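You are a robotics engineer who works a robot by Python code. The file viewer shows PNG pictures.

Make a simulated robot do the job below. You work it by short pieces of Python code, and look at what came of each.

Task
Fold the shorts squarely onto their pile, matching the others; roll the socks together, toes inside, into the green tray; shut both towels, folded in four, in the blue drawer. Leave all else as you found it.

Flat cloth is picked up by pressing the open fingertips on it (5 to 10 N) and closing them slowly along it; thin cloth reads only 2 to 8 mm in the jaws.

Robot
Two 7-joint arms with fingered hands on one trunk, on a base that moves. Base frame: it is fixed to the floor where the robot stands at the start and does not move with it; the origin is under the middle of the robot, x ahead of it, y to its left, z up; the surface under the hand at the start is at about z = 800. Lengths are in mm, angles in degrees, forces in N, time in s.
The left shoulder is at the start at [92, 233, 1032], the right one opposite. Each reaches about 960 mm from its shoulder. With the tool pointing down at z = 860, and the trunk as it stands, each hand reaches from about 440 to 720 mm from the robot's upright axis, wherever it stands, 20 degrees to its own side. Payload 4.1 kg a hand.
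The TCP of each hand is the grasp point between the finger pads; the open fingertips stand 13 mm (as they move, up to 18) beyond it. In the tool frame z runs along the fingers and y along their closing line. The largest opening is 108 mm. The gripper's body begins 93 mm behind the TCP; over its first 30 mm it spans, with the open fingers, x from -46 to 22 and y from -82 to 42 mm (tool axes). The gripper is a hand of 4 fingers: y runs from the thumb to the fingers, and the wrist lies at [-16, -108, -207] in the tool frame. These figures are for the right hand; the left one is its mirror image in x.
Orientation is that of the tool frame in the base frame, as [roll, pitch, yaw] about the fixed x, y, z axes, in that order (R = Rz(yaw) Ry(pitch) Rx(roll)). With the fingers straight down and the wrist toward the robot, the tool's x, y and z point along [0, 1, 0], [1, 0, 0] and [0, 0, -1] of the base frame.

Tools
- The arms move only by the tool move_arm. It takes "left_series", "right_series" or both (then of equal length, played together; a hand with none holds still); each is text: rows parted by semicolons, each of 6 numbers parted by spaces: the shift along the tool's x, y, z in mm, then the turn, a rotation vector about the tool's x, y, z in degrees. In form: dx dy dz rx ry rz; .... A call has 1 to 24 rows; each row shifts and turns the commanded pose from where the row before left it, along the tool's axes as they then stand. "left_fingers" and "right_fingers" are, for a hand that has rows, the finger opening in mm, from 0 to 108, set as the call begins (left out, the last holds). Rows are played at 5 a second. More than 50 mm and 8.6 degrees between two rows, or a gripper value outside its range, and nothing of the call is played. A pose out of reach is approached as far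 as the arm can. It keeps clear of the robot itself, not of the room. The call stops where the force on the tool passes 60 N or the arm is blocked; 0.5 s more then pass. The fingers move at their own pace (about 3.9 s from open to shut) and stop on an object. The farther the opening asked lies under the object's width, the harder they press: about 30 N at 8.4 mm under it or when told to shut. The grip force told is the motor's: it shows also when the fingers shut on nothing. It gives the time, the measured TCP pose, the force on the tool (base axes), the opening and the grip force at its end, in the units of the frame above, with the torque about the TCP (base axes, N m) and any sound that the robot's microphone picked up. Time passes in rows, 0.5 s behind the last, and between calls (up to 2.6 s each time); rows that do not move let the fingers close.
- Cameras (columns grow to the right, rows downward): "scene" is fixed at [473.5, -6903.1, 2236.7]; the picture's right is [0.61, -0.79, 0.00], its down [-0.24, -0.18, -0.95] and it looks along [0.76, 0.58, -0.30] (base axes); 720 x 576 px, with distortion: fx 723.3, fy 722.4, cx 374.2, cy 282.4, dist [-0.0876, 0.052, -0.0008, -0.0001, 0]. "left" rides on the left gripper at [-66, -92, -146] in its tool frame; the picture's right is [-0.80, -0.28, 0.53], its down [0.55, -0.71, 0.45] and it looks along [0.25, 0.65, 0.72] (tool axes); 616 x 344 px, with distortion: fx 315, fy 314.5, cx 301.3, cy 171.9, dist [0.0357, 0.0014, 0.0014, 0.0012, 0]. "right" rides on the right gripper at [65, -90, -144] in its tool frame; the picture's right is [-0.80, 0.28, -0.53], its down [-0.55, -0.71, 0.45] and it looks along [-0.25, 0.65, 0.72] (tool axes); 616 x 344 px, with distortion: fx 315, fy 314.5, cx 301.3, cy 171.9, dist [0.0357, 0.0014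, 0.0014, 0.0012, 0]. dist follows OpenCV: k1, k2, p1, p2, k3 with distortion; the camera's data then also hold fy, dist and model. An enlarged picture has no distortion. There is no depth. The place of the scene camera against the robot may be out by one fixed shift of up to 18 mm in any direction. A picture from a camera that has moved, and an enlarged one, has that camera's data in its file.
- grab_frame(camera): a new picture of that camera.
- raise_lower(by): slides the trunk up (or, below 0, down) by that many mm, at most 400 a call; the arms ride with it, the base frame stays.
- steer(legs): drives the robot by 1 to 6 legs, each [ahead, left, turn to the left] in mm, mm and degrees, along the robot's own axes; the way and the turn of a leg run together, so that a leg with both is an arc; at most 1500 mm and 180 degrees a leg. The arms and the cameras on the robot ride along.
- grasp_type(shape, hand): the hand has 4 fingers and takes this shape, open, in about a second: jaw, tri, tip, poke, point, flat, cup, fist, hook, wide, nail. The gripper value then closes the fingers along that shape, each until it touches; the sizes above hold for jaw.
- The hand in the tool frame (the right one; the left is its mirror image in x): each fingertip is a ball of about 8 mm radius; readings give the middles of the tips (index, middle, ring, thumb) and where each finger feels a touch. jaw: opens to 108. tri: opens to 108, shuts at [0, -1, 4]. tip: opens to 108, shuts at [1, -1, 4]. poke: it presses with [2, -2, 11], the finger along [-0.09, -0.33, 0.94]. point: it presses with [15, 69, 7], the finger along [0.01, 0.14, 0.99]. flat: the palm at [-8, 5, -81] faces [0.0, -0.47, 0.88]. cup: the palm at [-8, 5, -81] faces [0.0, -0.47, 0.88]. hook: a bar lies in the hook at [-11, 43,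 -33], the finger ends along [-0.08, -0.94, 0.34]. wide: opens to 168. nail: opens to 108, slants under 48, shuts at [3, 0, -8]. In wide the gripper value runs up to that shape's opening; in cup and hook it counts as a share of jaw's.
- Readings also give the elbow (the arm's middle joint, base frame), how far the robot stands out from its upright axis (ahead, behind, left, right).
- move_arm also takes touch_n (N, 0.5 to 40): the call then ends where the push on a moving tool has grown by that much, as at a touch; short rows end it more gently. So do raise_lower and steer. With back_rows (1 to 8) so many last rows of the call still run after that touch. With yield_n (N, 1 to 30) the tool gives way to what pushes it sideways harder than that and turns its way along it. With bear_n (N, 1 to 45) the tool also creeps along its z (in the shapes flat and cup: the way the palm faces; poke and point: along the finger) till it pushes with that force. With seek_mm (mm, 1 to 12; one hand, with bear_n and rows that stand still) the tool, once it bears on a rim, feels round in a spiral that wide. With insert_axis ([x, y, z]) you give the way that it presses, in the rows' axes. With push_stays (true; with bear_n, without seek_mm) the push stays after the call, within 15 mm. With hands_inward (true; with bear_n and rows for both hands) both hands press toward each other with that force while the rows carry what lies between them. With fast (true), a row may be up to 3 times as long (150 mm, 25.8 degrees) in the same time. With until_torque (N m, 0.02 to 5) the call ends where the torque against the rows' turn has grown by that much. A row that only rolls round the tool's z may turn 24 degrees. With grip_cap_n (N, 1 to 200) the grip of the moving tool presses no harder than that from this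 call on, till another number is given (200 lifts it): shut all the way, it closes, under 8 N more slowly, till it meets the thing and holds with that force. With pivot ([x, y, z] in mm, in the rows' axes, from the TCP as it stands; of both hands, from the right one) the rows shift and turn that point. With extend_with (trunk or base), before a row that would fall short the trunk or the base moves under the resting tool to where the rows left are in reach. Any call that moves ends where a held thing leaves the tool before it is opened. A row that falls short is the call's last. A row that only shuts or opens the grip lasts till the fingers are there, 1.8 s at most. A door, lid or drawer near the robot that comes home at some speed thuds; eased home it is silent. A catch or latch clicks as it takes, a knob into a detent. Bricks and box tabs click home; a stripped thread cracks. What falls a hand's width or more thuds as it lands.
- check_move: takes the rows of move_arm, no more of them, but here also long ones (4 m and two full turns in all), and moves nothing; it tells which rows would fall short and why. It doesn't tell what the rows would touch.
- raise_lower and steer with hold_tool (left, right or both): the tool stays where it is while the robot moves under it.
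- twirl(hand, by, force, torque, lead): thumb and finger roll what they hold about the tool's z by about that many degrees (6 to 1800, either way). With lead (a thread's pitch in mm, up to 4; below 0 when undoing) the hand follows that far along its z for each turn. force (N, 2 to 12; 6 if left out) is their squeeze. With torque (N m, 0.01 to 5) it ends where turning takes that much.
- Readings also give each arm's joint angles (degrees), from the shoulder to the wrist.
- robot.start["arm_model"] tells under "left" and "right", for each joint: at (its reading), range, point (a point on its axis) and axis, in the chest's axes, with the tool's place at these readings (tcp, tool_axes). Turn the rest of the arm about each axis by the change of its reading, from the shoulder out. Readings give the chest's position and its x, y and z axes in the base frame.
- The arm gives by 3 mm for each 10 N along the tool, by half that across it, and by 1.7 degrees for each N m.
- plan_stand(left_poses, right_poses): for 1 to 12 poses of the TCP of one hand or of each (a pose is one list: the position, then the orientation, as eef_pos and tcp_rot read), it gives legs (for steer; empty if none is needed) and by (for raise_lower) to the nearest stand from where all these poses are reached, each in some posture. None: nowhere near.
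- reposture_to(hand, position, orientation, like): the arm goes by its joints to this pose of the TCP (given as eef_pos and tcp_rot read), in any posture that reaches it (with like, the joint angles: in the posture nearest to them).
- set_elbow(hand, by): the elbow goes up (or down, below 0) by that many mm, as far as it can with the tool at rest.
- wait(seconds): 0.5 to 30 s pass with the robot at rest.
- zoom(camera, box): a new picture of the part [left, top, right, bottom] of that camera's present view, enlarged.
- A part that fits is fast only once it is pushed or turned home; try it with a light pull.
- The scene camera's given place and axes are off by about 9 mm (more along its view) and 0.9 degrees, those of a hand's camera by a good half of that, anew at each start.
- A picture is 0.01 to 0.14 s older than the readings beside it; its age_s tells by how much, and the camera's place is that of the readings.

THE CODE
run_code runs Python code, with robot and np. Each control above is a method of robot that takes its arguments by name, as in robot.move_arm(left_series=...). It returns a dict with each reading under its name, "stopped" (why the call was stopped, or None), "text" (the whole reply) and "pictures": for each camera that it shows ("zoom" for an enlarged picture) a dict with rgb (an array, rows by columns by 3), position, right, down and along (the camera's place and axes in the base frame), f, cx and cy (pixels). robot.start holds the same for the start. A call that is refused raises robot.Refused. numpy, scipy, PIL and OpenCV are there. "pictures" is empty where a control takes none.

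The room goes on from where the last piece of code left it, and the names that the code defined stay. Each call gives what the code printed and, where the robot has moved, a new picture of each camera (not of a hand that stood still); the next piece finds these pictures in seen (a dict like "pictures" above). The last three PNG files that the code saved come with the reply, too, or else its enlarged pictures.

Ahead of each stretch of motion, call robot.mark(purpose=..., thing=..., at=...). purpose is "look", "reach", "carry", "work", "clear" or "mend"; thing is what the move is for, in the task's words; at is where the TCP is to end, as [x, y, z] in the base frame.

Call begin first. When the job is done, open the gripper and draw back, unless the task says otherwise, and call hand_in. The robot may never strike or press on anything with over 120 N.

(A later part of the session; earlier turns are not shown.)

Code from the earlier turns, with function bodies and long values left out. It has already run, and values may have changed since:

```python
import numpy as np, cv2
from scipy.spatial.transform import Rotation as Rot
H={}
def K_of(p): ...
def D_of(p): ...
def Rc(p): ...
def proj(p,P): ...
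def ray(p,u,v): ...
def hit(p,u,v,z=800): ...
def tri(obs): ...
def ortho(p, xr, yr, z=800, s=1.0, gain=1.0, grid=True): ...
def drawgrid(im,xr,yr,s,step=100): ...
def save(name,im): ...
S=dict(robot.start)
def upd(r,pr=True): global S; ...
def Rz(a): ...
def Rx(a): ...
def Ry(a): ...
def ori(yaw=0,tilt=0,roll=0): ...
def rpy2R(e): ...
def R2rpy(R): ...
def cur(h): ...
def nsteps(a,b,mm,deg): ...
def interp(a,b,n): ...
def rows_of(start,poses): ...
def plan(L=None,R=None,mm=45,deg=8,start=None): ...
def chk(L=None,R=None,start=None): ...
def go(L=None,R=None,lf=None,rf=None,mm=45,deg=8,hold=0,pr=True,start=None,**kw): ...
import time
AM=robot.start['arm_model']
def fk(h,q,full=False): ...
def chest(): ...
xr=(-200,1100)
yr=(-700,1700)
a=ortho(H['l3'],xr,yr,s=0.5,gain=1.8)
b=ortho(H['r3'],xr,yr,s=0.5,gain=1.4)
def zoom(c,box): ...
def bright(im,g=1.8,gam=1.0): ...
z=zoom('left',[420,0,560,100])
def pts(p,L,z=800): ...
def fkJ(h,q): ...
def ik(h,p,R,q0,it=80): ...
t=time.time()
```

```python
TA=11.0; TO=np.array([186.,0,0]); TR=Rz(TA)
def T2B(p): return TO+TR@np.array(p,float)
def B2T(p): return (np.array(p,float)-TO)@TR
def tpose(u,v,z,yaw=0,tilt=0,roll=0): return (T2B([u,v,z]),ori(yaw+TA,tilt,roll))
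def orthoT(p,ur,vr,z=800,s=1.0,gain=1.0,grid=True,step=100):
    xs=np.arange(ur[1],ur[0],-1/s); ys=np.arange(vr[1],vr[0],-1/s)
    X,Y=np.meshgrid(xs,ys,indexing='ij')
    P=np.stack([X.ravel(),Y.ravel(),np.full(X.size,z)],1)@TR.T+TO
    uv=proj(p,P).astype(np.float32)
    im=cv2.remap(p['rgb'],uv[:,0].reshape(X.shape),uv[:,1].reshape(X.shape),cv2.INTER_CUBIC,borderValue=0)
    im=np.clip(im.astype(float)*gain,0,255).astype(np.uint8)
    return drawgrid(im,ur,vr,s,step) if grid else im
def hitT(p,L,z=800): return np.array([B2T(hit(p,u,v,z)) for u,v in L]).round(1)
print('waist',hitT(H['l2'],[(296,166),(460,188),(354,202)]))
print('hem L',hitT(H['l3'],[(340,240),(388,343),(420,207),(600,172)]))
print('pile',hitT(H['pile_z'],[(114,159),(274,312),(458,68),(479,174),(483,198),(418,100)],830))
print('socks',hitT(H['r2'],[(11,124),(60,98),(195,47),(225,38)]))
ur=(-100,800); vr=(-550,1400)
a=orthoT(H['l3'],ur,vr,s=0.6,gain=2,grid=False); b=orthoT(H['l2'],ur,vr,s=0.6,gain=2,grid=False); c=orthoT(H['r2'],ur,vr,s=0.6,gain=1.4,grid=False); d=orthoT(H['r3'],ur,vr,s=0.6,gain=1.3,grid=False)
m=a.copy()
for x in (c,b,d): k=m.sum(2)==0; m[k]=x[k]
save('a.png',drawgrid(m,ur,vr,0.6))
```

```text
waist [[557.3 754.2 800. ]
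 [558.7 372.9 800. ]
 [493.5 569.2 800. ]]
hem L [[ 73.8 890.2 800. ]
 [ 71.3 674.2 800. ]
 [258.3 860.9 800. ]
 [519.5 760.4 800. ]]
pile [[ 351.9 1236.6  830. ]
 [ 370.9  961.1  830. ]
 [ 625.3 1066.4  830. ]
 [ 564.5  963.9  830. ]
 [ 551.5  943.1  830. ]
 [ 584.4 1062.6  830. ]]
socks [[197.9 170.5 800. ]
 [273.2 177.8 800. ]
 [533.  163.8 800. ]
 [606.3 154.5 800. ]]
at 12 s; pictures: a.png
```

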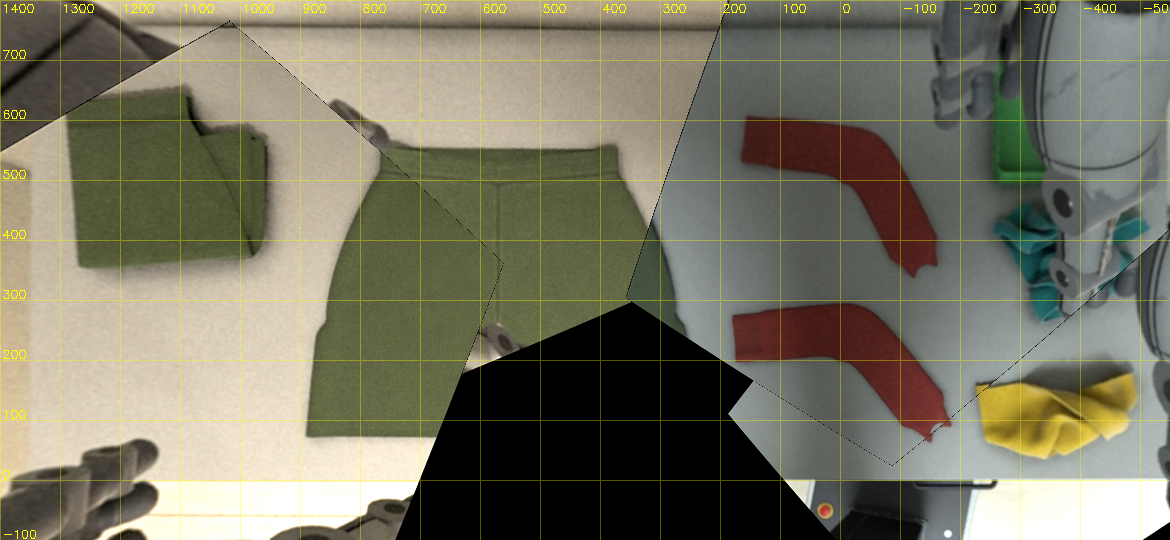

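```python
LIM={h:np.array(AM[h]['range']) for h in('left','right')}
def margin(h,q): return np.minimum(q-LIM[h][:,0],LIM[h][:,1]-q).min()
def ikn(h,p,R,q0,it=40):
    lim=LIM[h]; q=np.array(q0,float)
    for i in range(it):
        pp,RR,J,P=fkJ(h,q)
        e=np.r_[p-pp,200*Rot.from_matrix(R@RR.T).as_rotvec()]; en=np.linalg.norm(e)
        if en<2 and i>6: return q,0,P
        if en>80: e*=80/en
        g=np.exp(-(q-lim[:,0])/12)-np.exp(-(lim[:,1]-q)/12)
        w=np.ones(7)
        for k in range(2):
            Jw=J*w; Ji=Jw.T@np.linalg.inv(Jw@Jw.T+60*np.eye(6))
            dq=w*(Ji@e+(np.eye(7)-Ji@Jw)@(g*0.25*(i<12)))
            qn=q+np.degrees(dq); bad=(qn<lim[:,0]+1)|(qn>lim[:,1]-1)
            if not bad.any(): break
            w[bad]=0
        q=np.clip(qn,lim[:,0]+1,lim[:,1]-1)
    return q,en,P
def toChest(pose,st):
    # st=(u,v,heading rel. table,chest z); pose in base frame
    Rs=Rz(st[2]+TA); o=T2B([st[0],st[1],st[3]])
    return Rs.T@(pose[0]-o),Rs.T@pose[1]
def track(h,poses,st,q0=None):
    q=np.array(AM[h]['at'] if q0 is None else q0); out=[]
    for k,po in enumerate(poses):
        p,R=toChest(po,st); q,e,P=ikn(h,p,R,q,80 if k==0 else 30)
        out.append((e,margin(h,q),q,P))
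        if e>3: break
    return out
def foldpath(u,vc,r,roll0,roll1,yaw=0,n=6,hk=0.7):
    o=[]
    for i in range(n+1):
        a=np.pi*i/n; p=T2B([u,vc+r*np.cos(a),805+hk*r*np.sin(a)+(15 if i==n else 0)])
        o.append((p,TR@Rx(roll0+(roll1-roll0)*i/n)@ori(yaw)))
    return o
print((Rx(50)@ori(0))[:,2])
res=[]
t=time.time()
for hd in(25,45,65):
  for v0 in(100,250,400):
    for cz in(1100,1250):
        st=(-200,v0,hd,cz)
        a=track('right',foldpath(535,567,175,0,50),st)
        out=[]
        for yaw in(0,90,180):
            b=track('left',foldpath(92,567,305,0,50,yaw),st); out.append((len(b),round(b[-1][0]),round(min(x[1] for x in b))))
        print(st,(len(a),round(a[-1][0]),round(min(x[1] for x in a))),out)
print(time.time()-t)
```

```text
[ 0.          0.76604444 -0.64278761]
(-200, 100, 25, 1100) (1, 154, 1) [(1, 23, 1), (7, 3, 1), (7, 0, 7)]
(-200, 100, 25, 1250) (1, 187, 8) [(2, 121, 1), (7, 45, 1), (7, 0, 11)]
(-200, 250, 25, 1100) (1, 60, 1) [(1, 24, 3), (7, 74, 1), (7, 0, 2)]
(-200, 250, 25, 1250) (1, 111, 1) [(4, 325, 1), (6, 82, 1), (7, 48, 1)]
(-200, 400, 25, 1100) (7, 0, 16) [(3, 9, 1), (6, 88, 1), (6, 47, 1)]
(-200, 400, 25, 1250) (7, 0, 4) [(3, 44, 1), (5, 29, 1), (6, 70, 1)]
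(-200, 100, 45, 1100) (1, 95, 1) [(2, 28, 1), (7, 65, 1), (1, 14, 1)]
(-200, 100, 45, 1250) (1, 117, 6) [(7, 0, 1), (6, 28, 1), (1, 38, 9)]
(-200, 250, 45, 1100) (7, 0, 14) [(2, 20, 1), (6, 46, 1), (7, 71, 1)]
(-200, 250, 45, 1250) (1, 24, 5) [(6, 14, 1), (6, 99, 1), (6, 52, 1)]
(-200, 400, 45, 1100) (7, 0, 18) [(6, 6, 1), (6, 115, 3), (6, 132, 4)]
(-200, 400, 45, 1250) (7, 0, 9) [(6, 98, 1), (5, 90, 1), (5, 62, 1)]
(-200, 100, 65, 1100) (1, 27, 1) [(7, 0, 1), (6, 19, 2), (1, 75, 1)]
(-200, 100, 65, 1250) (1, 62, 2) [(1, 30, 3), (6, 86, 1), (1, 97, 1)]
(-200, 250, 65, 1100) (7, 12, 1) [(7, 67, 1), (6, 83, 1), (1, 15, 1)]
(-200, 250, 65, 1250) (7, 0, 9) [(6, 76, 1), (5, 50, 1), (1, 30, 1)]
(-200, 400, 65, 1100) (7, 0, 4) [(6, 46, 2), (5, 49, 7), (5, 12, 1)]
(-200, 400, 65, 1250) (7, 0, 6) [(5, 5, 1), (4, 16, 1), (5, 81, 1)]
1.5327630043029785
at 12 s; pictures: none, as the robot has not moved
```

```python
rng=np.random.default_rng(0)
def best(h,p,R,seeds):
    b=(-1,None)
    for q0 in seeds:
        q,e,P=ikn(h,p,R,q0,60)
        if e<3 and margin(h,q)>b[0]: b=(margin(h,q),q,P)
    return b
A=[AM['left']['at'],[40,70,-60,110,-110,70,-120],[70,100,-80,100,-100,60,-60],[70,60,-90,60,-60,50,-140]]
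B=[[60,60,-60,100,60,-80,60],[40,40,-30,100,20,-80,20],[70,70,-90,70,100,-50,20],[20,30,0,90,0,-60,0]]
t=time.time()
for cz in (1100,1300):
  print('chest',cz,' left hand; columns yaw -90,-45,0,45,90,135,180 ; A/B margins')
  for x in(300,550,750):
    for y in(-250,0,250,500):
        s=''
        for yaw in(-90,-45,0,45,90,135,180):
            p=np.array([x,y,805.-cz]); s+=' %3d/%-3d'%(best('left',p,ori(yaw),A)[0],best('left',p,ori(yaw),B)[0])
        print(x,y,s)
print(time.time()-t)
```

```text
chest 1100  left hand; columns yaw -90,-45,0,45,90,135,180 ; A/B margins
300 -250   27/22   21/21   10/11    2/1    -1/-1    5/-1   17/14 
300 0    9/4    -1/-1    5/1    13/-1   19/-1   31/-1   35/14 
300 250   -1/-1   -1/-1   -1/-1   -1/-1    3/-1   14/-1   20/-1 
300 500    2/22   13/11   14/8     1/2     7/6    22/7    26/10 
550 -250    1/35   32/34   22/23    7/10   -1/-1   -1/-1   -1/-1 
550 0    8/32   38/22   36/19   32/10   21/-1   16/-1   26/7  
550 250   -1/31    1/17   23/11   29/11   28/1    22/-1   25/5  
550 500   24/36   -1/40   16/26   37/21   29/23   24/3    17/10 
750 -250   -1/-1   -1/16   -1/-1   -1/-1   -1/-1   -1/-1   -1/-1 
750 0    3/47   -1/56   44/52   35/28   -1/-1   -1/-1   -1/-1 
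750 250    2/40    1/58   43/48   38/38   29/19   -1/-1   -1/-1 
750 500   -1/-1    2/49   -1/64   49/43   31/33   -1/-1   -1/-1 
chest 1300  left hand; columns yaw -90,-45,0,45,90,135,180 ; A/B margins
300 -250   21/26   13/20    5/8    -1/-1   -1/-1   -1/-1    6/8  
300 0   15/16   -1/16   13/24   16/13   16/-1   29/-1   42/26 
300 250   10/11   13/13   -1/9    12/14   17/5    35/-1   36/17 
300 500   -1/37   19/35   23/33   -1/18   23/14   37/10   41/20 
550 -250    4/22   22/23   10/13   -1/-1   -1/-1   -1/-1   -1/-1 
550 0    8/49   25/42   19/38   32/15   25/1    20/-1   27/18 
550 250    5/48   28/37   10/33   29/28   29/5    30/2    33/13 
550 500    2/44   11/57   37/48   21/42   40/23   28/13   26/6  
750 -250   -1/-1   -1/-1   -1/-1   -1/-1   -1/-1   -1/-1   -1/-1 
750 0   -1/-1    1/43   37/39   10/22   -1/-1   -1/-1   -1/-1 
750 250   -1/-1    6/62   45/62   34/47    2/33   -1/-1   -1/-1 
750 500   -1/-1   -1/-1    1/54   35/54   -1/19   -1/-1   -1/-1 
12.59349274635315
at 12 s; pictures: none, as the robot has not moved
```

```python
def stand_now():
    x,y,hd=S['robot x, y, heading']; p=B2T([x,y,0]); return (p[0],p[1],hd-TA,S['chest position'][2])
def emul(pose,st):
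    p,R=toChest(pose,st); s=stand_now(); Rs=Rz(s[2]+TA); o=T2B([s[0],s[1],s[3]])
    return (o+Rs@p,Rs@R)
def chk2(L=None,R=None,mm=400,deg=60,short=True):
    rows=plan(L,R,mm=mm,deg=deg)
    r=robot.check_move(**{h+'_series':'; '.join(v) for h,v in rows.items()})
    t=[l for l in r['text'].split('\n') if 'fingertips at the last' not in l]
    print(len(next(iter(rows.values()))),'rows:',' | '.join(t)); return r
def fp(u,v,z,roll,yaw=0): return (T2B([u,v,z]),TR@Rx(roll)@ori(yaw))
print(stand_now())
for (u0,hd,va,vb,cz) in [(-250,15,620,280,1220),(-220,10,620,280,1280)]:
  for yaw,rl in((0,50),(-90,50),(90,20),(180,25)):
    s1=(u0,va,hd,cz); s2=(u0,vb,hd,cz)
    L=[emul(fp(100,870,950,0,yaw),s1),emul(fp(100,870,805,0,yaw),s1),emul(fp(100,720,1000,rl/2,yaw),s1),emul(fp(100,262,840,rl,yaw),s2)]
    R=[emul(fp(525,742,950,0),s1),emul(fp(525,742,805,0),s1),emul(fp(525,720,900,30),s1),emul(fp(525,392,845,70),s2)]
    print((u0,hd,va,vb,cz),yaw,rl); r=chk2(L,R)
print(r.keys())
```

```text
(np.float64(-181.03389174794341), np.float64(35.596910520351585), -10.7, 1391.1)
(-250, 15, 620, 280, 1220) 0 50
5 rows: left hand would fall short: row 1, 2, 3, 4, 5 (row 1: joint 4 at its end (1 is at the shoulder); short by 30.0 mm and 6.0 degrees; the last pose is in reach with the trunk moved by -450.0 mm; with extend_with the robot looks for a place from which the rows are in reach)
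(-250, 15, 620, 280, 1220) -90 50
6 rows: every row is in reach
(-250, 15, 620, 280, 1220) 90 20
5 rows: left hand would fall short: row 5 (row 5: the arm would meet the robot's body; short by 65.0 mm and 3.0 degrees; no clear posture reaches the last pose from here; it does with the base -71.0 mm ahead and -71.0 to the left; it does with the tool turned by [-15.0, 4.0, 0.0] degrees about the base axes; with extend_with the robot looks for a place from which the rows are in reach)
(-250, 15, 620, 280, 1220) 180 25
5 rows: every row is in reach
(-220, 10, 620, 280, 1280) 0 50
5 rows: left hand would fall short: row 1, 2, 3, 4, 5 (row 1: joint 2, 4 at its end (1 is at the shoulder); short by 22.0 mm and 4.0 degrees; the last pose is in reach with the trunk moved by -500.0 mm; with extend_with the robot looks for a place from which the rows are in reach)
(-220, 10, 620, 280, 1280) -90 50
6 rows: every row is in reach
(-220, 10, 620, 280, 1280) 90 20
5 rows: left hand would fall short: row 5 (row 5: the arm would meet the other arm; short by 31.0 mm and 2.0 degrees; no clear posture reaches the last pose from here; it does with the base -71.0 mm ahead and -71.0 to the left; it does with the tool turned by [-15.0, 3.0, 0.0] degrees about the base axes; with extend_with the robot looks for a place from which the rows are in reach)
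(-220, 10, 620, 280, 1280) 180 25
5 rows: every row is in reach
dict_keys(['stopped', 'text', 'every row is in reach', 'left fingertips at the last pose, as now bent (base frame)', 'right fingertips at the last pose, as now bent (base frame)', 'pictures'])
at 12 s; pictures: scene
```

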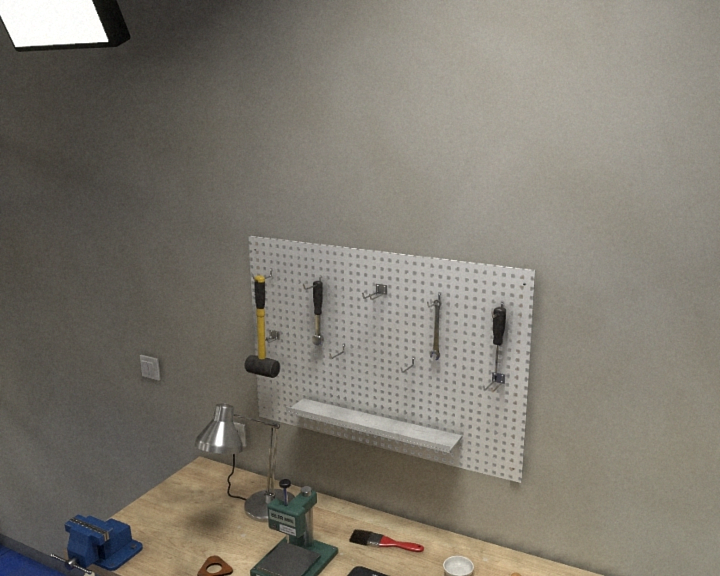

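```python
def chk2(L=None,R=None,mm=400,deg=60,n=150):
    rows=plan(L,R,mm=mm,deg=deg)
    r=robot.check_move(**{h+'_series':'; '.join(v) for h,v in rows.items()})
    t=[l[:n] for l in r['text'].split('\n') if 'fingertips at the last' not in l]
    print('   ',len(next(iter(rows.values()))),'rows:',' | '.join(t)); return r
for (u0,hd,va,vb,cz) in [(-230,10,520,520,1230),(-230,15,480,480,1180),(-250,10,620,340,1220),(-250,0,650,380,1220)]:
  for yaw,rl in((180,45),(180,60),(225,55),(270,60)):
    s1=(u0,va,hd,cz); s2=(u0,vb,hd,cz)
    L=[emul(fp(100,870,950,0,yaw),s1),emul(fp(100,870,805,0,yaw),s1),emul(fp(100,720,1000,rl/2,yaw),s1),emul(fp(100,262,840,rl,yaw),s2)]
    R=[emul(fp(525,742,950,0),s1),emul(fp(525,742,805,0),s1),emul(fp(525,720,900,30),s1),emul(fp(525,392,845,70),s2)]
    print((u0,hd,va,vb,cz),yaw,rl,end=''); r=chk2(L,R)
```

```text
(-230, 10, 520, 520, 1230) 180 45    6 rows: left hand would fall short: row 6 (row 6: the arm would meet the robot's body; short by 194.0 mm and 9.0 degrees; no clear posture reaches the last po
(-230, 10, 520, 520, 1230) 180 60    6 rows: left hand would fall short: row 6 (row 6: the arm would meet the robot's body; short by 231.0 mm and 14.0 degrees; no clear posture reaches the last p
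(-230, 10, 520, 520, 1230) 225 55    6 rows: left hand would fall short: row 6 (row 6: the arm would meet the robot's body; short by 162.0 mm and 9.0 degrees; no clear posture reaches the last po
(-230, 10, 520, 520, 1230) 270 60    7 rows: left hand would fall short: row 6, 7 (row 6: the arm would meet the robot's body; short by 80.0 mm and 5.0 degrees; no clear posture reaches the last 
(-230, 15, 480, 480, 1180) 180 45    6 rows: left hand would fall short: row 6 (row 6: the arm would meet the robot's body; short by 194.0 mm and 9.0 degrees; no clear posture reaches the last po
(-230, 15, 480, 480, 1180) 180 60    6 rows: left hand would fall short: row 6 (row 6: the arm would meet the robot's body; short by 218.0 mm and 14.0 degrees; no clear posture reaches the last p
(-230, 15, 480, 480, 1180) 225 55    6 rows: left hand would fall short: row 6 (row 6: the arm would meet the robot's body; short by 156.0 mm and 9.0 degrees; no clear posture reaches the last po
(-230, 15, 480, 480, 1180) 270 60    7 rows: left hand would fall short: row 6, 7 (row 6: the arm would meet the robot's body; short by 20.0 mm and 1.0 degrees; no clear posture reaches the last 
(-250, 10, 620, 340, 1220) 180 45    5 rows: left hand would fall short: row 5 (row 5: the arm would meet the robot's body; short by 45.0 mm and 4.0 degrees; no clear posture reaches the last pos
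(-250, 10, 620, 340, 1220) 180 60    5 rows: left hand would fall short: row 5 (row 5: the arm would meet the robot's body; short by 81.0 mm and 10.0 degrees; no clear posture reaches the last po
(-250, 10, 620, 340, 1220) 225 55    5 rows: left hand would fall short: row 5 (row 5: the arm would meet the robot's body; short by 12.0 mm and 1.0 degrees; another posture of the arm reaches th
(-250, 10, 620, 340, 1220) 270 60    6 rows: left hand would fall short: row 6 (row 6: the arm would meet the robot's body; short by 135.0 mm and 17.0 degrees; another posture of the arm reaches 
(-250, 0, 650, 380, 1220) 180 45    5 rows: left hand would fall short: row 5 (row 5: the arm would meet the other arm; short by 43.0 mm and 4.0 degrees; no clear posture reaches the last pose f | right hand would fall short: row 5 (row 5: joint 7 at its end (1 is at the shoulder); short by 22.0 mm and 11.0 degrees; another posture of the arm re
(-250, 0, 650, 380, 1220) 180 60    5 rows: left hand would fall short: row 5 (row 5: the arm would meet the other arm; short by 79.0 mm and 10.0 degrees; no clear posture reaches the last pose  | right hand would fall short: row 5 (row 5: joint 7 at its end (1 is at the shoulder); short by 22.0 mm and 11.0 degrees; another posture of the arm re
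(-250, 0, 650, 380, 1220) 225 55    6 rows: left hand would fall short: row 6 (row 6: the arm would meet the other arm; short by 16.0 mm and 2.0 degrees; no clear posture reaches the last pose f | right hand would fall short: row 6 (row 6: joint 7 at its end (1 is at the shoulder); short by 22.0 mm and 11.0 degrees; another posture of the arm re
(-250, 0, 650, 380, 1220) 270 60    6 rows: left hand would fall short: row 5, 6 (row 5: joint 6, 7 at its end (1 is at the shoulder); short by 47.0 mm and 6.0 degrees; the last pose is in reach | right hand would fall short: row 6 (row 6: joint 7 at its end (1 is at the shoulder); short by 22.0 mm and 11.0 degrees; another posture of the arm re
at 12 s; pictures: scene
```

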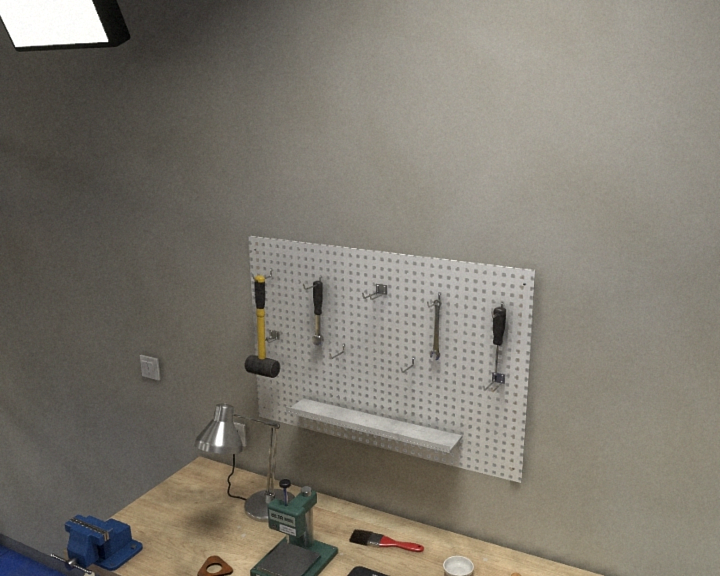

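```python
def drive(u,v,hd,**kw):
    x,y,h0=S['robot x, y, heading']; tgt=T2B([u,v,0]); d=Rz(-h0)@(tgt-[x,y,0]); th=np.radians(hd+TA-h0)
    if abs(th)>1e-4:
        V=np.array([[np.sin(th)/th,-(1-np.cos(th))/th],[(1-np.cos(th))/th,np.sin(th)/th]]); d=np.linalg.solve(V,d[:2])
    r=upd(robot.steer(legs=[[round(float(d[0]),1),round(float(d[1]),1),round(float(np.degrees(th)),1)]],**kw),False)
    print('drive',r.get('stopped'),np.round(stand_now(),1)); return r
def tcpT(h):
    p,R=cur(h); return B2T(p).round(1)
def mark(purpose,thing,at): robot.mark(purpose=purpose,thing=thing,at=[round(float(x),1) for x in at])
s1=(-250,620,15,1391)
Lp=[emul(fp(130,870,1130,0,180),s1)]
mark('reach','the shorts',T2B([130,870,1130]))
r=go(Lp)
r=drive(-250,620,15)
print(tcpT('left'),tcpT('right'))
```

```text
t 15.6 stopped None
  left [434.8, 145.0, 1129.7] [180.0, 0.0, -105.0] F [0.5, -1.4, -0.8] w 107.8 gf 0.1 J [80.5, 48.2, -87.5, 100.0, -63.3, 96.5, 50.2]
  right [379.8, -251.7, 1270.6] [-145.1, 0.0, 110.0] F [-0.2, -1.6, 1.4] w 107.8 gf 0.0 J [64.5, 75.9, -42.7, 124.1, -80.1, 101.1, -136.6]
drive None [-248.1  619.7   14.5 1391.3]
[ 133.2  870.  1129.9] [ 182.3  472.3 1270.3]
at 19 s; pictures: scene, right, left
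```

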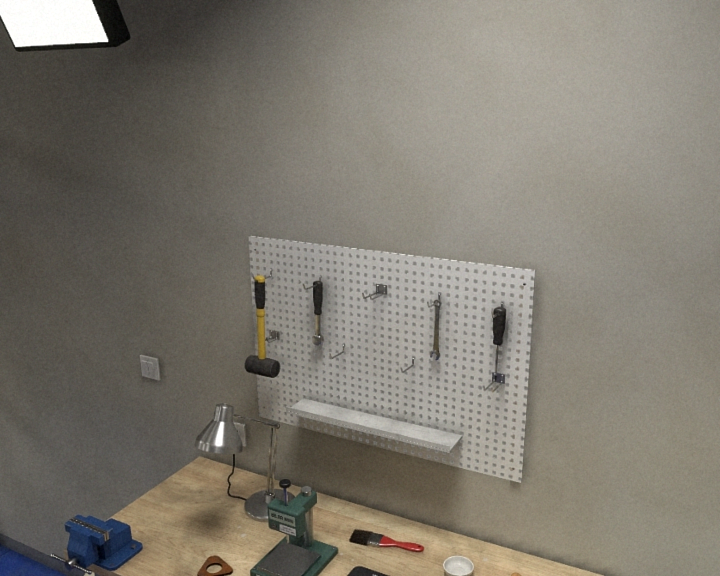

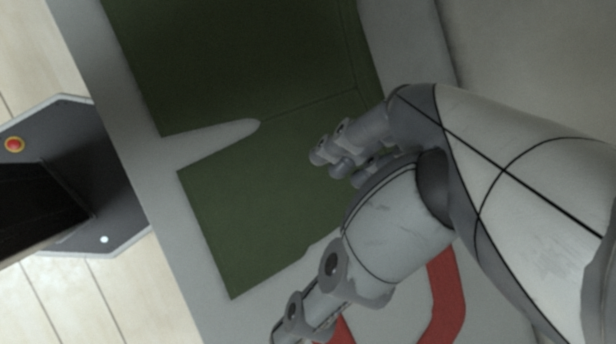

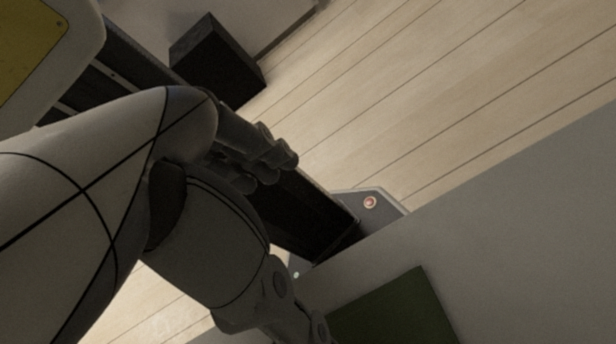

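```python
H['l4']=seen['left']; H['r4']=seen['right']
print('hem R outer, R inner, L inner, crotch, seam top',hitT(H['r4'],[(230,300),(176,171),(161,137),(260,123),(357,88)]))
print('hem L outer',hitT(H['l4'],[(420,265)]), 'edge',hitT(H['l4'],[(410,213),(615,111)]),hitT(H['r4'],[(47,0),(202,343)]))
ur=(-100,800); vr=(100,1100)
save('a.png',orthoT(H['r4'],ur,vr,s=0.8,gain=1.8))
z=zoom('right',[260,0,420,120]); save('b.png',bright(z['rgb'],3))
z=zoom('left',[340,230,480,344]); save('c.png',bright(z['rgb'],3))
```

```text
hem R outer, R inner, L inner, crotch, seam top [[ 82.8 257.4 800. ]
 [ 84.7 534.5 800. ]
 [ 84.4 602.8 800. ]
 [267.9 566.4 800. ]
 [497.4 566.9 800. ]]
hem L outer [[ 71.6 884.9 800. ]] edge [[  -4.   912.7  800. ]
 [  12.  1193.6  800. ]] [[  9.6 869.3 800. ]
 [  5.4 204.7 800. ]]
at 19 s; pictures: a.png, b.png, c.png
```

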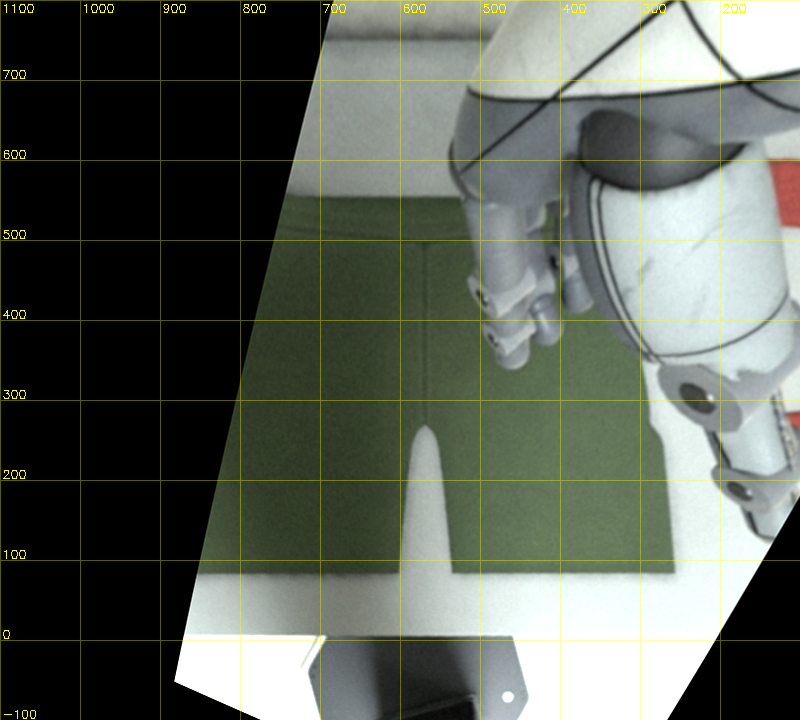

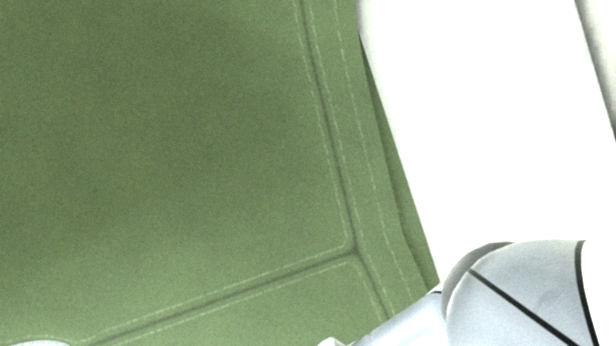

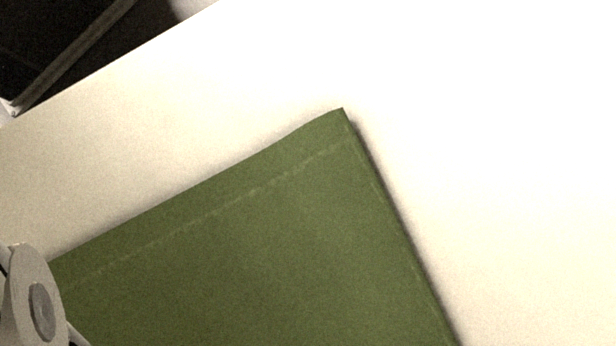

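```python
mark('reach','the shorts',T2B([133,870,960]))
r=upd(robot.raise_lower(by=-170),False)
L=[fp(120,862,860,0,180)]; R=[fp(513,738,860,0,0)]
r=chk2(L,R)
if 'every row is in reach' in r['text']:
    mark('reach','the shorts',R[0][0])
    r=go(L,R,lf=72,rf=72)
print(tcpT('left'),tcpT('right'),stand_now())
```

```text
2 rows: every row is in reach
t 24.6 stopped None
  left [139.0, 869.8, 859.1] [-179.9, 0.0, -79.1] F [0.2, 0.7, -0.8] w 73.9 gf 0.0 J [72.9, 43.3, -91.7, 96.4, -71.2, 89.7, 48.8]
  right [547.2, 822.4, 860.1] [-179.6, 0.1, 101.1] F [1.5, 0.3, 1.5] w 71.7 gf 0.1 J [66.7, 29.0, -59.8, 66.8, -142.9, 73.0, -113.4]
[119.8 862.8 859.1] [511.5 738.4 860.1] (np.float64(-248.10886856512326), np.float64(619.7275444413734), 14.5, 1221.3)
at 25 s; pictures: scene, right, left
```

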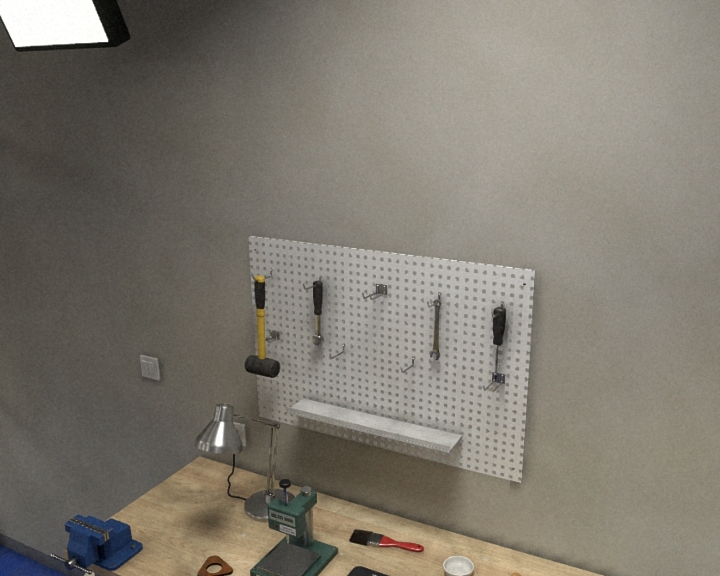

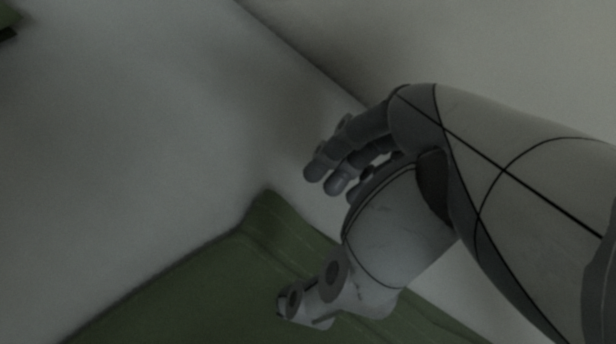

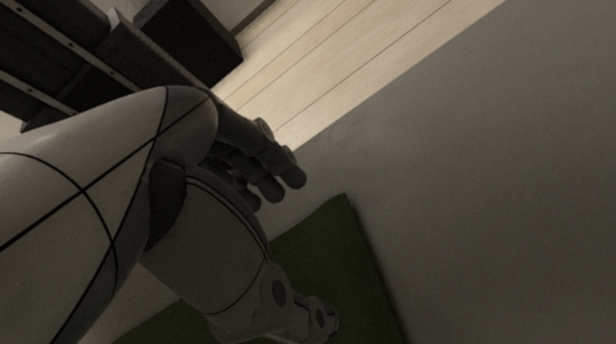

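```python
H['l5']=seen['left']; H['r5']=seen['right']
def tips(h):
    p,R=cur(h); return np.array([p+R@np.array(t) for t in S[h+'_fingertips']])
def tipsT(h): return np.array([B2T(t) for t in tips(h)]).round(1)
print(hitT(H['r5'],[(268,189),(238,227)],806),hitT(H['l5'],[(345,193)],806))
print(tipsT('left'),tipsT('right'))
X,e=tri([(H['l5'],345,193),(H['l4'],420,265),(H['l3'],340,240)]); print(B2T(X),e)
for c in('left','right'): print(c,proj(seen[c],tips(c)).round())
z=zoom('right',[200,130,400,330]); save('b.png',bright(z['rgb'],2.5))
z=zoom('left',[240,140,440,344]); save('c.png',bright(z['rgb'],3))
```

```text
[[564.6 755.1 806. ]
 [523.7 762.6 806. ]] [[ 75.5 885.7 806. ]]
[[ 75.6 871.5 854.2]
 [ 75.5 852.7 854.5]
 [ 75.  835.5 858.7]
 [164.3 857.5 856. ]] [[554.8 746.4 856.3]
 [555.7 728.4 856.4]
 [555.1 711.1 859.6]
 [468.5 734.3 856.9]]
[ 75.73222756 886.1894807  808.20969935] [array([-0.6, -1.3]), array([0.8, 0.8]), array([-0.1,  0.3])]
left [[296. 176.]
 [274. 190.]
 [251. 201.]
 [321. 319.]]
right [[308. 176.]
 [330. 190.]
 [353. 203.]
 [280. 318.]]
at 25 s; pictures: b.png, c.png
```

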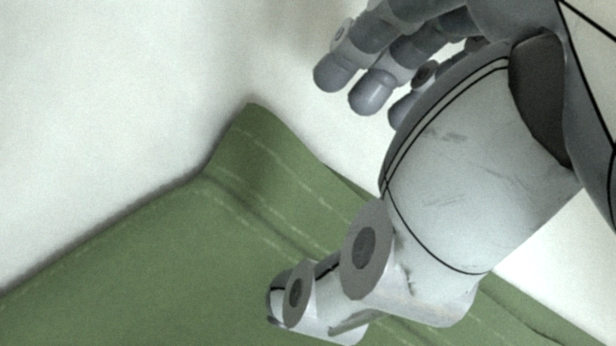

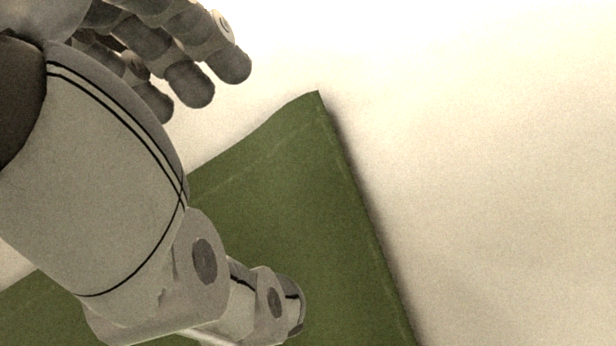

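```python
mark('reach','the shorts',T2B([500,738,815]))
r=go([fp(131,864,830,0,180)],[fp(500,738,830,0,0)],mm=20)
r=go([cur('left')],[cur('right')],hold=5,bear_n=7)
print(r['text'])
print(tipsT('left'),tipsT('right'))
```

```text
t 26.1 stopped None
  left [150.4, 873.5, 829.2] [180.0, 0.0, -79.1] F [0.5, 0.7, -0.3] w 73.9 gf 0.1 J [71.1, 41.0, -92.6, 91.4, -72.8, 89.0, 45.8]
  right [537.8, 821.7, 828.8] [179.8, -0.1, 101.1] F [1.7, -0.3, 1.3] w 71.7 gf 0.1 J [64.6, 28.2, -61.4, 67.2, -145.3, 71.1, -110.6]
t 27.7 stopped None
  left [150.3, 873.3, 814.7] [179.9, 0.0, -79.1] F [0.4, -0.2, 0.4] w 73.9 gf 0.0 J [70.1, 40.1, -93.1, 90.0, -73.7, 88.3, 45.0]
  right [537.7, 822.0, 817.4] [179.8, -0.1, 101.1] F [1.6, 0.4, 0.4] w 71.7 gf 0.0 J [64.1, 27.6, -61.9, 66.1, -145.9, 69.9, -110.4]
time: 27.7
left_eef_pos: [150.3, 873.3, 814.7]
left_tcp_rot: [179.9, 0.0, -79.1]
left_contact_force: [0.4, -0.2, 0.4]
left_mean force: [0.62, -0.29, -0.72]
left_ft_torque: [-0.15, 0.29, -0.09]
left_grip_width: 73.9
left_finger_force: 0.0
left_shape: jaw
left_fingertips: [[-8.6, 44.3, 4.8], [10.2, 44.3, 4.5], [27.4, 44.8, 0.3], [5.2, -44.5, 3.2]]
left_joint angles: [70.1, 40.1, -93.1, 90.0, -73.7, 88.3, 45.0]
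left_elbow: [43.0, 1097.0, 1150.0]
right_eef_pos: [537.7, 822.0, 817.4]
right_tcp_rot: [179.8, -0.1, 101.1]
right_contact_force: [1.6, 0.4, 0.4]
right_mean force: [1.27, -0.12, 0.84]
right_ft_torque: [0.09, 0.29, 0.32]
right_grip_width: 71.7
right_finger_force: 0.0
right_shape: jaw
right_fingertips: [[8.0, 43.4, 3.5], [-10.0, 44.2, 3.4], [-27.3, 43.6, 0.2], [-4.0, -43.0, 3.5]]
right_joint angles: [64.1, 27.6, -61.9, 66.1, -145.9, 69.9, -110.4]
right_elbow: [358.0, 463.0, 1099.0]
left joints allow a turn about the tool's z of: [180.0, -110.0]
right joints allow a turn about the tool's z of: [60.0, -40.0]
trunk travel left (down, up): [-728.0, 212.0]
robot x, y, heading: [-175.8, 561.0, 25.5]
stands out: [830.0, 290.0, 470.0, 400.0]
chest position: [-172.3, 563.0, 1221.4]
chest axes: [[0.8995, 0.4369, -0.0049], [-0.4369, 0.8995, -0.0002], [0.0043, 0.0023, 1.0]]
[[ 87.3 872.7 810. ]
 [ 87.3 853.9 810.3]
 [ 86.7 836.7 814.5]
 [176.1 858.8 811.4]] [[545.5 747.9 814.1]
 [546.3 729.9 814.1]
 [545.7 712.6 817.3]
 [459.1 735.7 813.7]]
at 28 s; pictures: scene, right, left
```

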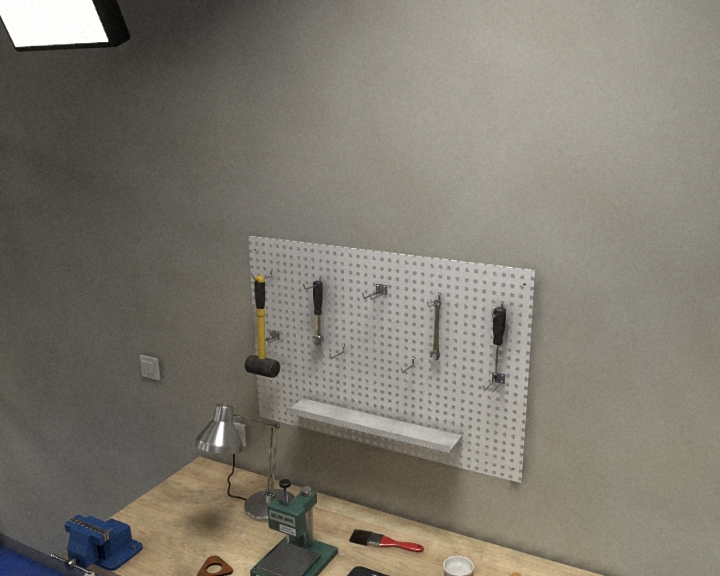

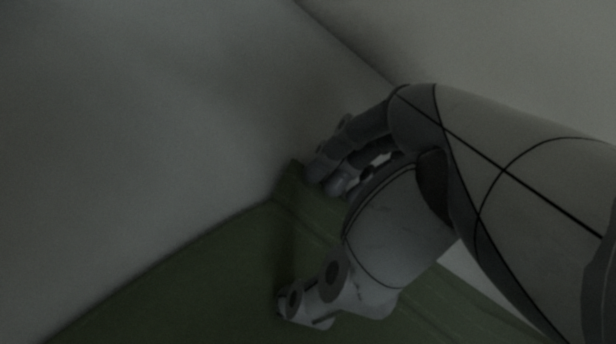

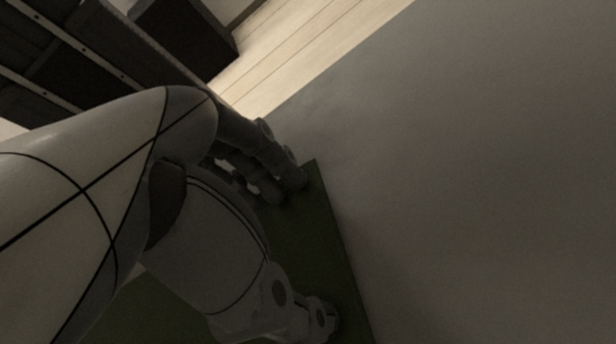

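```python
def still(hands,n,pr=True,**kw):
    a={h+'_series':'; '.join(['0 0 0 0 0 0']*n) for h in hands}
    return upd(robot.move_arm(**a,**kw),pr)
def touch(r): print([l for l in r['text'].split('\n') if 'touch' in l or 'mean' in l or 'sound' in l or 'bear' in l or 'heard' in l])
r=still(['left','right'],8,bear_n=7); touch(r)
print(tipsT('left'),tipsT('right'))
```

```text
t 29.8 stopped None
  left [149.7, 873.2, 813.9] [179.6, -0.1, -79.0] F [1.3, -0.9, 7.6] w 73.1 gf 0.0 J [69.9, 40.0, -93.1, 89.5, -73.4, 88.5, 44.6]
  right [538.1, 822.1, 814.7] [179.4, -0.1, 101.1] F [0.8, -0.4, 6.9] w 73.1 gf 0.1 J [64.0, 27.3, -62.2, 65.6, -146.4, 69.4, -110.1]
['left_mean force: [0.81, -0.64, 6.16]', 'right_mean force: [0.74, -0.1, 5.91]']
[[ 88.  872.9 810. ]
 [ 88.3 854.4 810.4]
 [ 86.2 836.7 814. ]
 [175.5 858.9 810.4]] [[545.7 748.8 810.2]
 [545.1 729.6 810.9]
 [546.1 712.6 814.9]
 [458.6 734.4 811.2]]
at 30 s; pictures: scene
```

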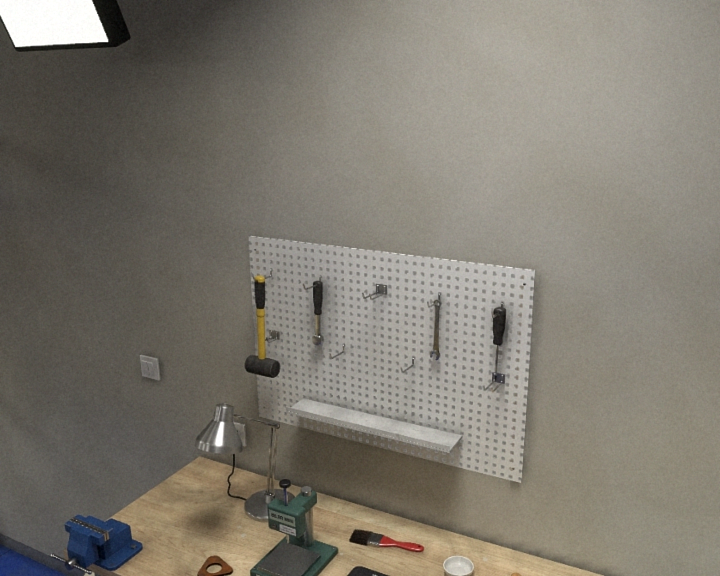

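```python
def pinch(hands,shift=30,n=13,extra=4,bear=7,pr=True,**kw):
    a={}
    for h in hands:
        s=shift[h] if isinstance(shift,dict) else shift
        a[h+'_series']='; '.join(['0 %.2f 0 0 0 0'%(-s/n)]*n+['0 0 0 0 0 0']*extra); a[h+'_fingers']=0
    return upd(robot.move_arm(**a,bear_n=bear,**kw),pr)
mark('work','the shorts',T2B([470,738,814]))
r=pinch(['left','right']); touch(r)
print(tipsT('left'),tipsT('right'))
```

```text
t 33.7 stopped None
  left [180.0, 878.8, 814.5] [-179.8, -0.1, -79.1] F [1.2, -1.1, 7.1] w 0.0 gf 29.8 J [70.9, 37.7, -92.6, 83.5, -72.8, 90.2, 41.2]
  right [508.4, 815.9, 815.3] [179.7, -0.2, 101.1] F [0.2, -1.7, 7.3] w 0.0 gf 30.1 J [63.1, 28.9, -63.4, 72.7, -147.0, 73.2, -106.0]
['left_mean force: [-0.94, -0.88, 7.42]', 'right_mean force: [2.78, -0.5, 7.77]']
[[159.4 871.8 810.3]
 [159.5 854.9 810.4]
 [160.4 836.5 814.2]
 [175.5 864.1 810. ]] [[476.6 748.5 812. ]
 [477.  729.7 811.2]
 [472.5 712.6 815.4]
 [459.6 739.4 810.5]]
at 34 s; pictures: scene, right, left
```

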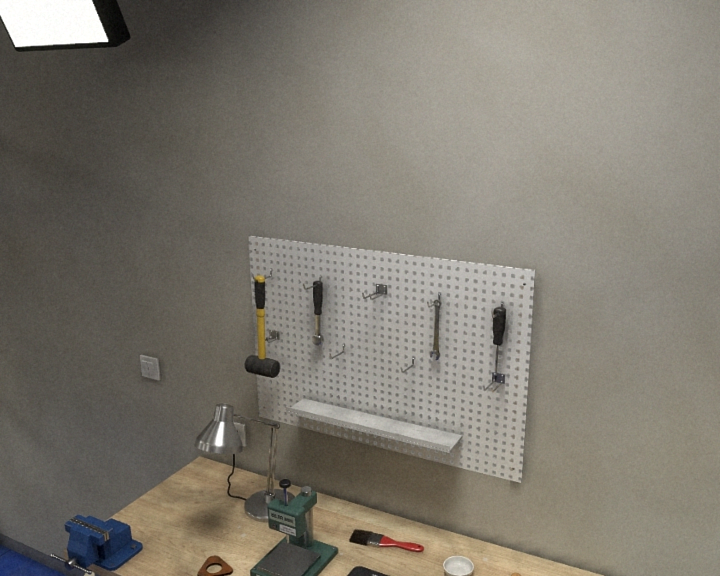

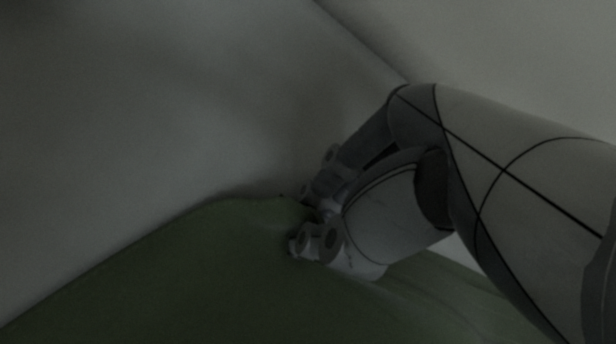

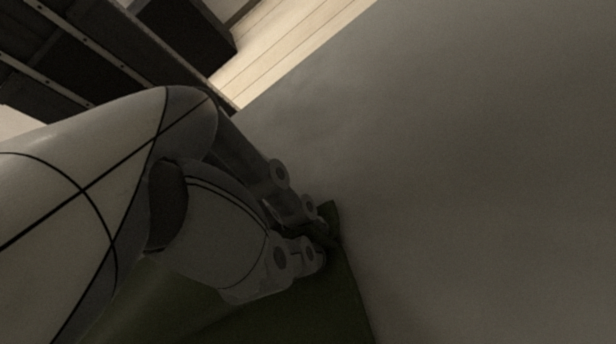

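```python
print(r['text'][:1200])
z=zoom('right',[220,150,400,300]); save('b.png',bright(z['rgb'],3.5))
z=zoom('left',[240,160,400,300]); save('c.png',bright(z['rgb'],4))
```

```text
time: 33.7
left_eef_pos: [180.0, 878.8, 814.5]
left_tcp_rot: [-179.8, -0.1, -79.1]
left_contact_force: [1.2, -1.1, 7.1]
left_mean force: [-0.94, -0.88, 7.42]
left_ft_torque: [-0.26, -0.15, 0.11]
left_grip_width: 0.0
left_finger_force: 29.8
left_shape: jaw
left_fingertips: [[-8.0, 2.4, 4.2], [8.9, 2.3, 4.1], [27.3, 1.3, 0.3], [-0.3, -13.7, 4.5]]
left_joint angles: [70.9, 37.7, -92.6, 83.5, -72.8, 90.2, 41.2]
left_elbow: [55.9, 1086.0, 1150.0]
right_eef_pos: [508.4, 815.9, 815.3]
right_tcp_rot: [179.7, -0.2, 101.1]
right_contact_force: [0.2, -1.7, 7.3]
right_mean force: [2.78, -0.5, 7.77]
right_ft_torque: [0.11, 0.39, 0.06]
right_grip_width: 0.0
right_finger_force: 30.1
right_shape: jaw
right_fingertips: [[9.1, 4.4, 3.4], [-9.7, 4.8, 4.1], [-26.8, 0.3, -0.2], [0.0, -12.6, 4.7]]
right_joint angles: [63.1, 28.9, -63.4, 72.7, -147.0, 73.2, -106.0]
right_elbow: [359.0, 453.0, 1095.0]
left joints allow a turn about the tool's z of: [300.0, -120.0]
right joints allow a turn about the tool's z of: [70.0, -50.0]
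trunk travel left (down, up): [-728.0, 212.0]
robot x, y, heading: [-175.8, 561.0, 25.5]
stands out: [780.0, 290.0, 450.0, 410.0]
chest position: [-173.6, 562.0, 1221.3]
chest axes:
at 34 s; pictures: b.png, c.png
```

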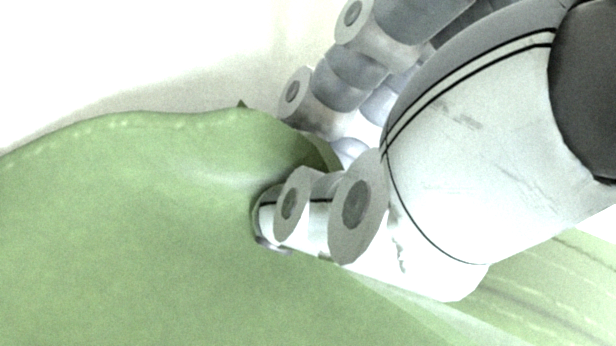

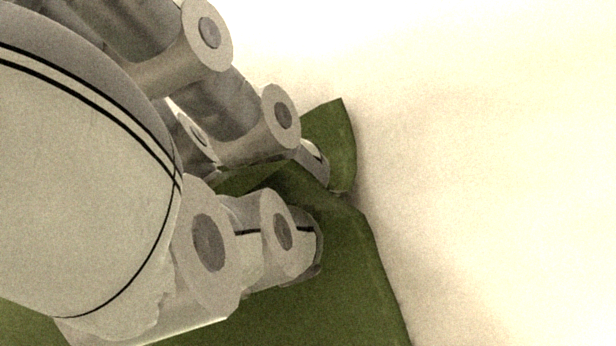

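```python
s1=stand_now()
for vb,rl,rr,yw in((350,45,65,180),(350,55,70,180),(330,55,70,180),(350,55,70,195)):
    s2=(s1[0],vb,s1[2],s1[3])
    L=[fp(163,820,880,5,180),fp(163,730,1000,15,180),emul(fp(163,275,842,rl,yw),s2)]
    R=[fp(468,728,850,8),fp(468,703,885,20),emul(fp(468,402,845,rr),s2)]
    print(vb,rl,rr,yw,end=''); r=chk2(L,R)
```

```text
350 45 65 180    3 rows: left hand would fall short: row 3 (row 3: the arm would meet the other arm; short by 124.0 mm and 15.0 degrees; no clear posture reaches the last pose
350 55 70 180    3 rows: left hand would fall short: row 3 (row 3: the arm would meet the other arm; short by 136.0 mm and 22.0 degrees; no clear posture reaches the last pose
330 55 70 180    3 rows: left hand would fall short: row 3 (row 3: the arm would meet the robot's body; short by 110.0 mm and 19.0 degrees; no clear posture reaches the last p
350 55 70 195    3 rows: left hand would fall short: row 3 (row 3: the arm would meet the other arm; short by 95.0 mm and 16.0 degrees; no clear posture reaches the last pose
at 34 s; pictures: scene
```

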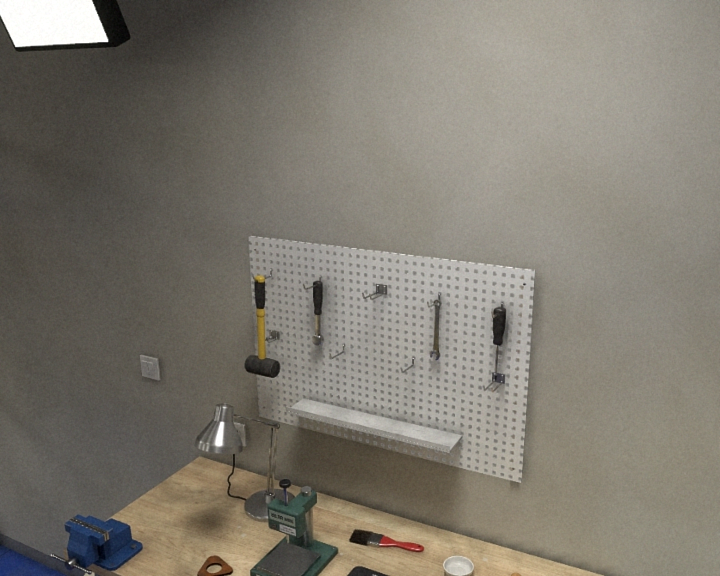

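```python
for vb,hd,rl,rr,yw in((350,14.5,25,50,180),(350,14.5,35,60,215),(350,14.5,45,60,235),(270,14.5,40,65,180),(270,14.5,45,65,205),(270,14.5,50,65,225),(200,14.5,50,70,180),(200,14.5,55,70,205),(270,5,45,65,200)):
    s2=(s1[0],vb,hd,s1[3])
    L=[fp(163,820,880,5,180),fp(163,730,1000,15,180),emul(fp(163,275,842,rl,yw),s2)]
    R=[fp(468,728,850,8),fp(468,703,885,20),emul(fp(468,402,845,rr),s2)]
    print(vb,hd,rl,rr,yw,end=''); r=chk2(L,R,n=115)
```

```text
350 14.5 25 50 180    3 rows: left hand would fall short: row 3 (row 3: the arm would meet the other arm; short by 105.0 mm and 4.0 degrees; no c
350 14.5 35 60 215    3 rows: every row is in reach
350 14.5 45 60 235    4 rows: left hand would fall short: row 4 (row 4: the arm would meet the robot's body; short by 14.0 mm and 4.0 degrees; th
270 14.5 40 65 180    3 rows: left hand would fall short: row 3 (row 3: the arm would meet the other arm; short by 48.0 mm and 6.0 degrees; the l
270 14.5 45 65 205    3 rows: every row is in reach
270 14.5 50 65 225    3 rows: every row is in reach
200 14.5 50 70 180    3 rows: left hand would fall short: row 3 (row 3: the arm would meet the other arm; short by 14.0 mm and 3.0 degrees; anoth
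200 14.5 55 70 205    3 rows: every row is in reach
270 5 45 65 200    3 rows: every row is in reach
at 34 s; pictures: scene
```

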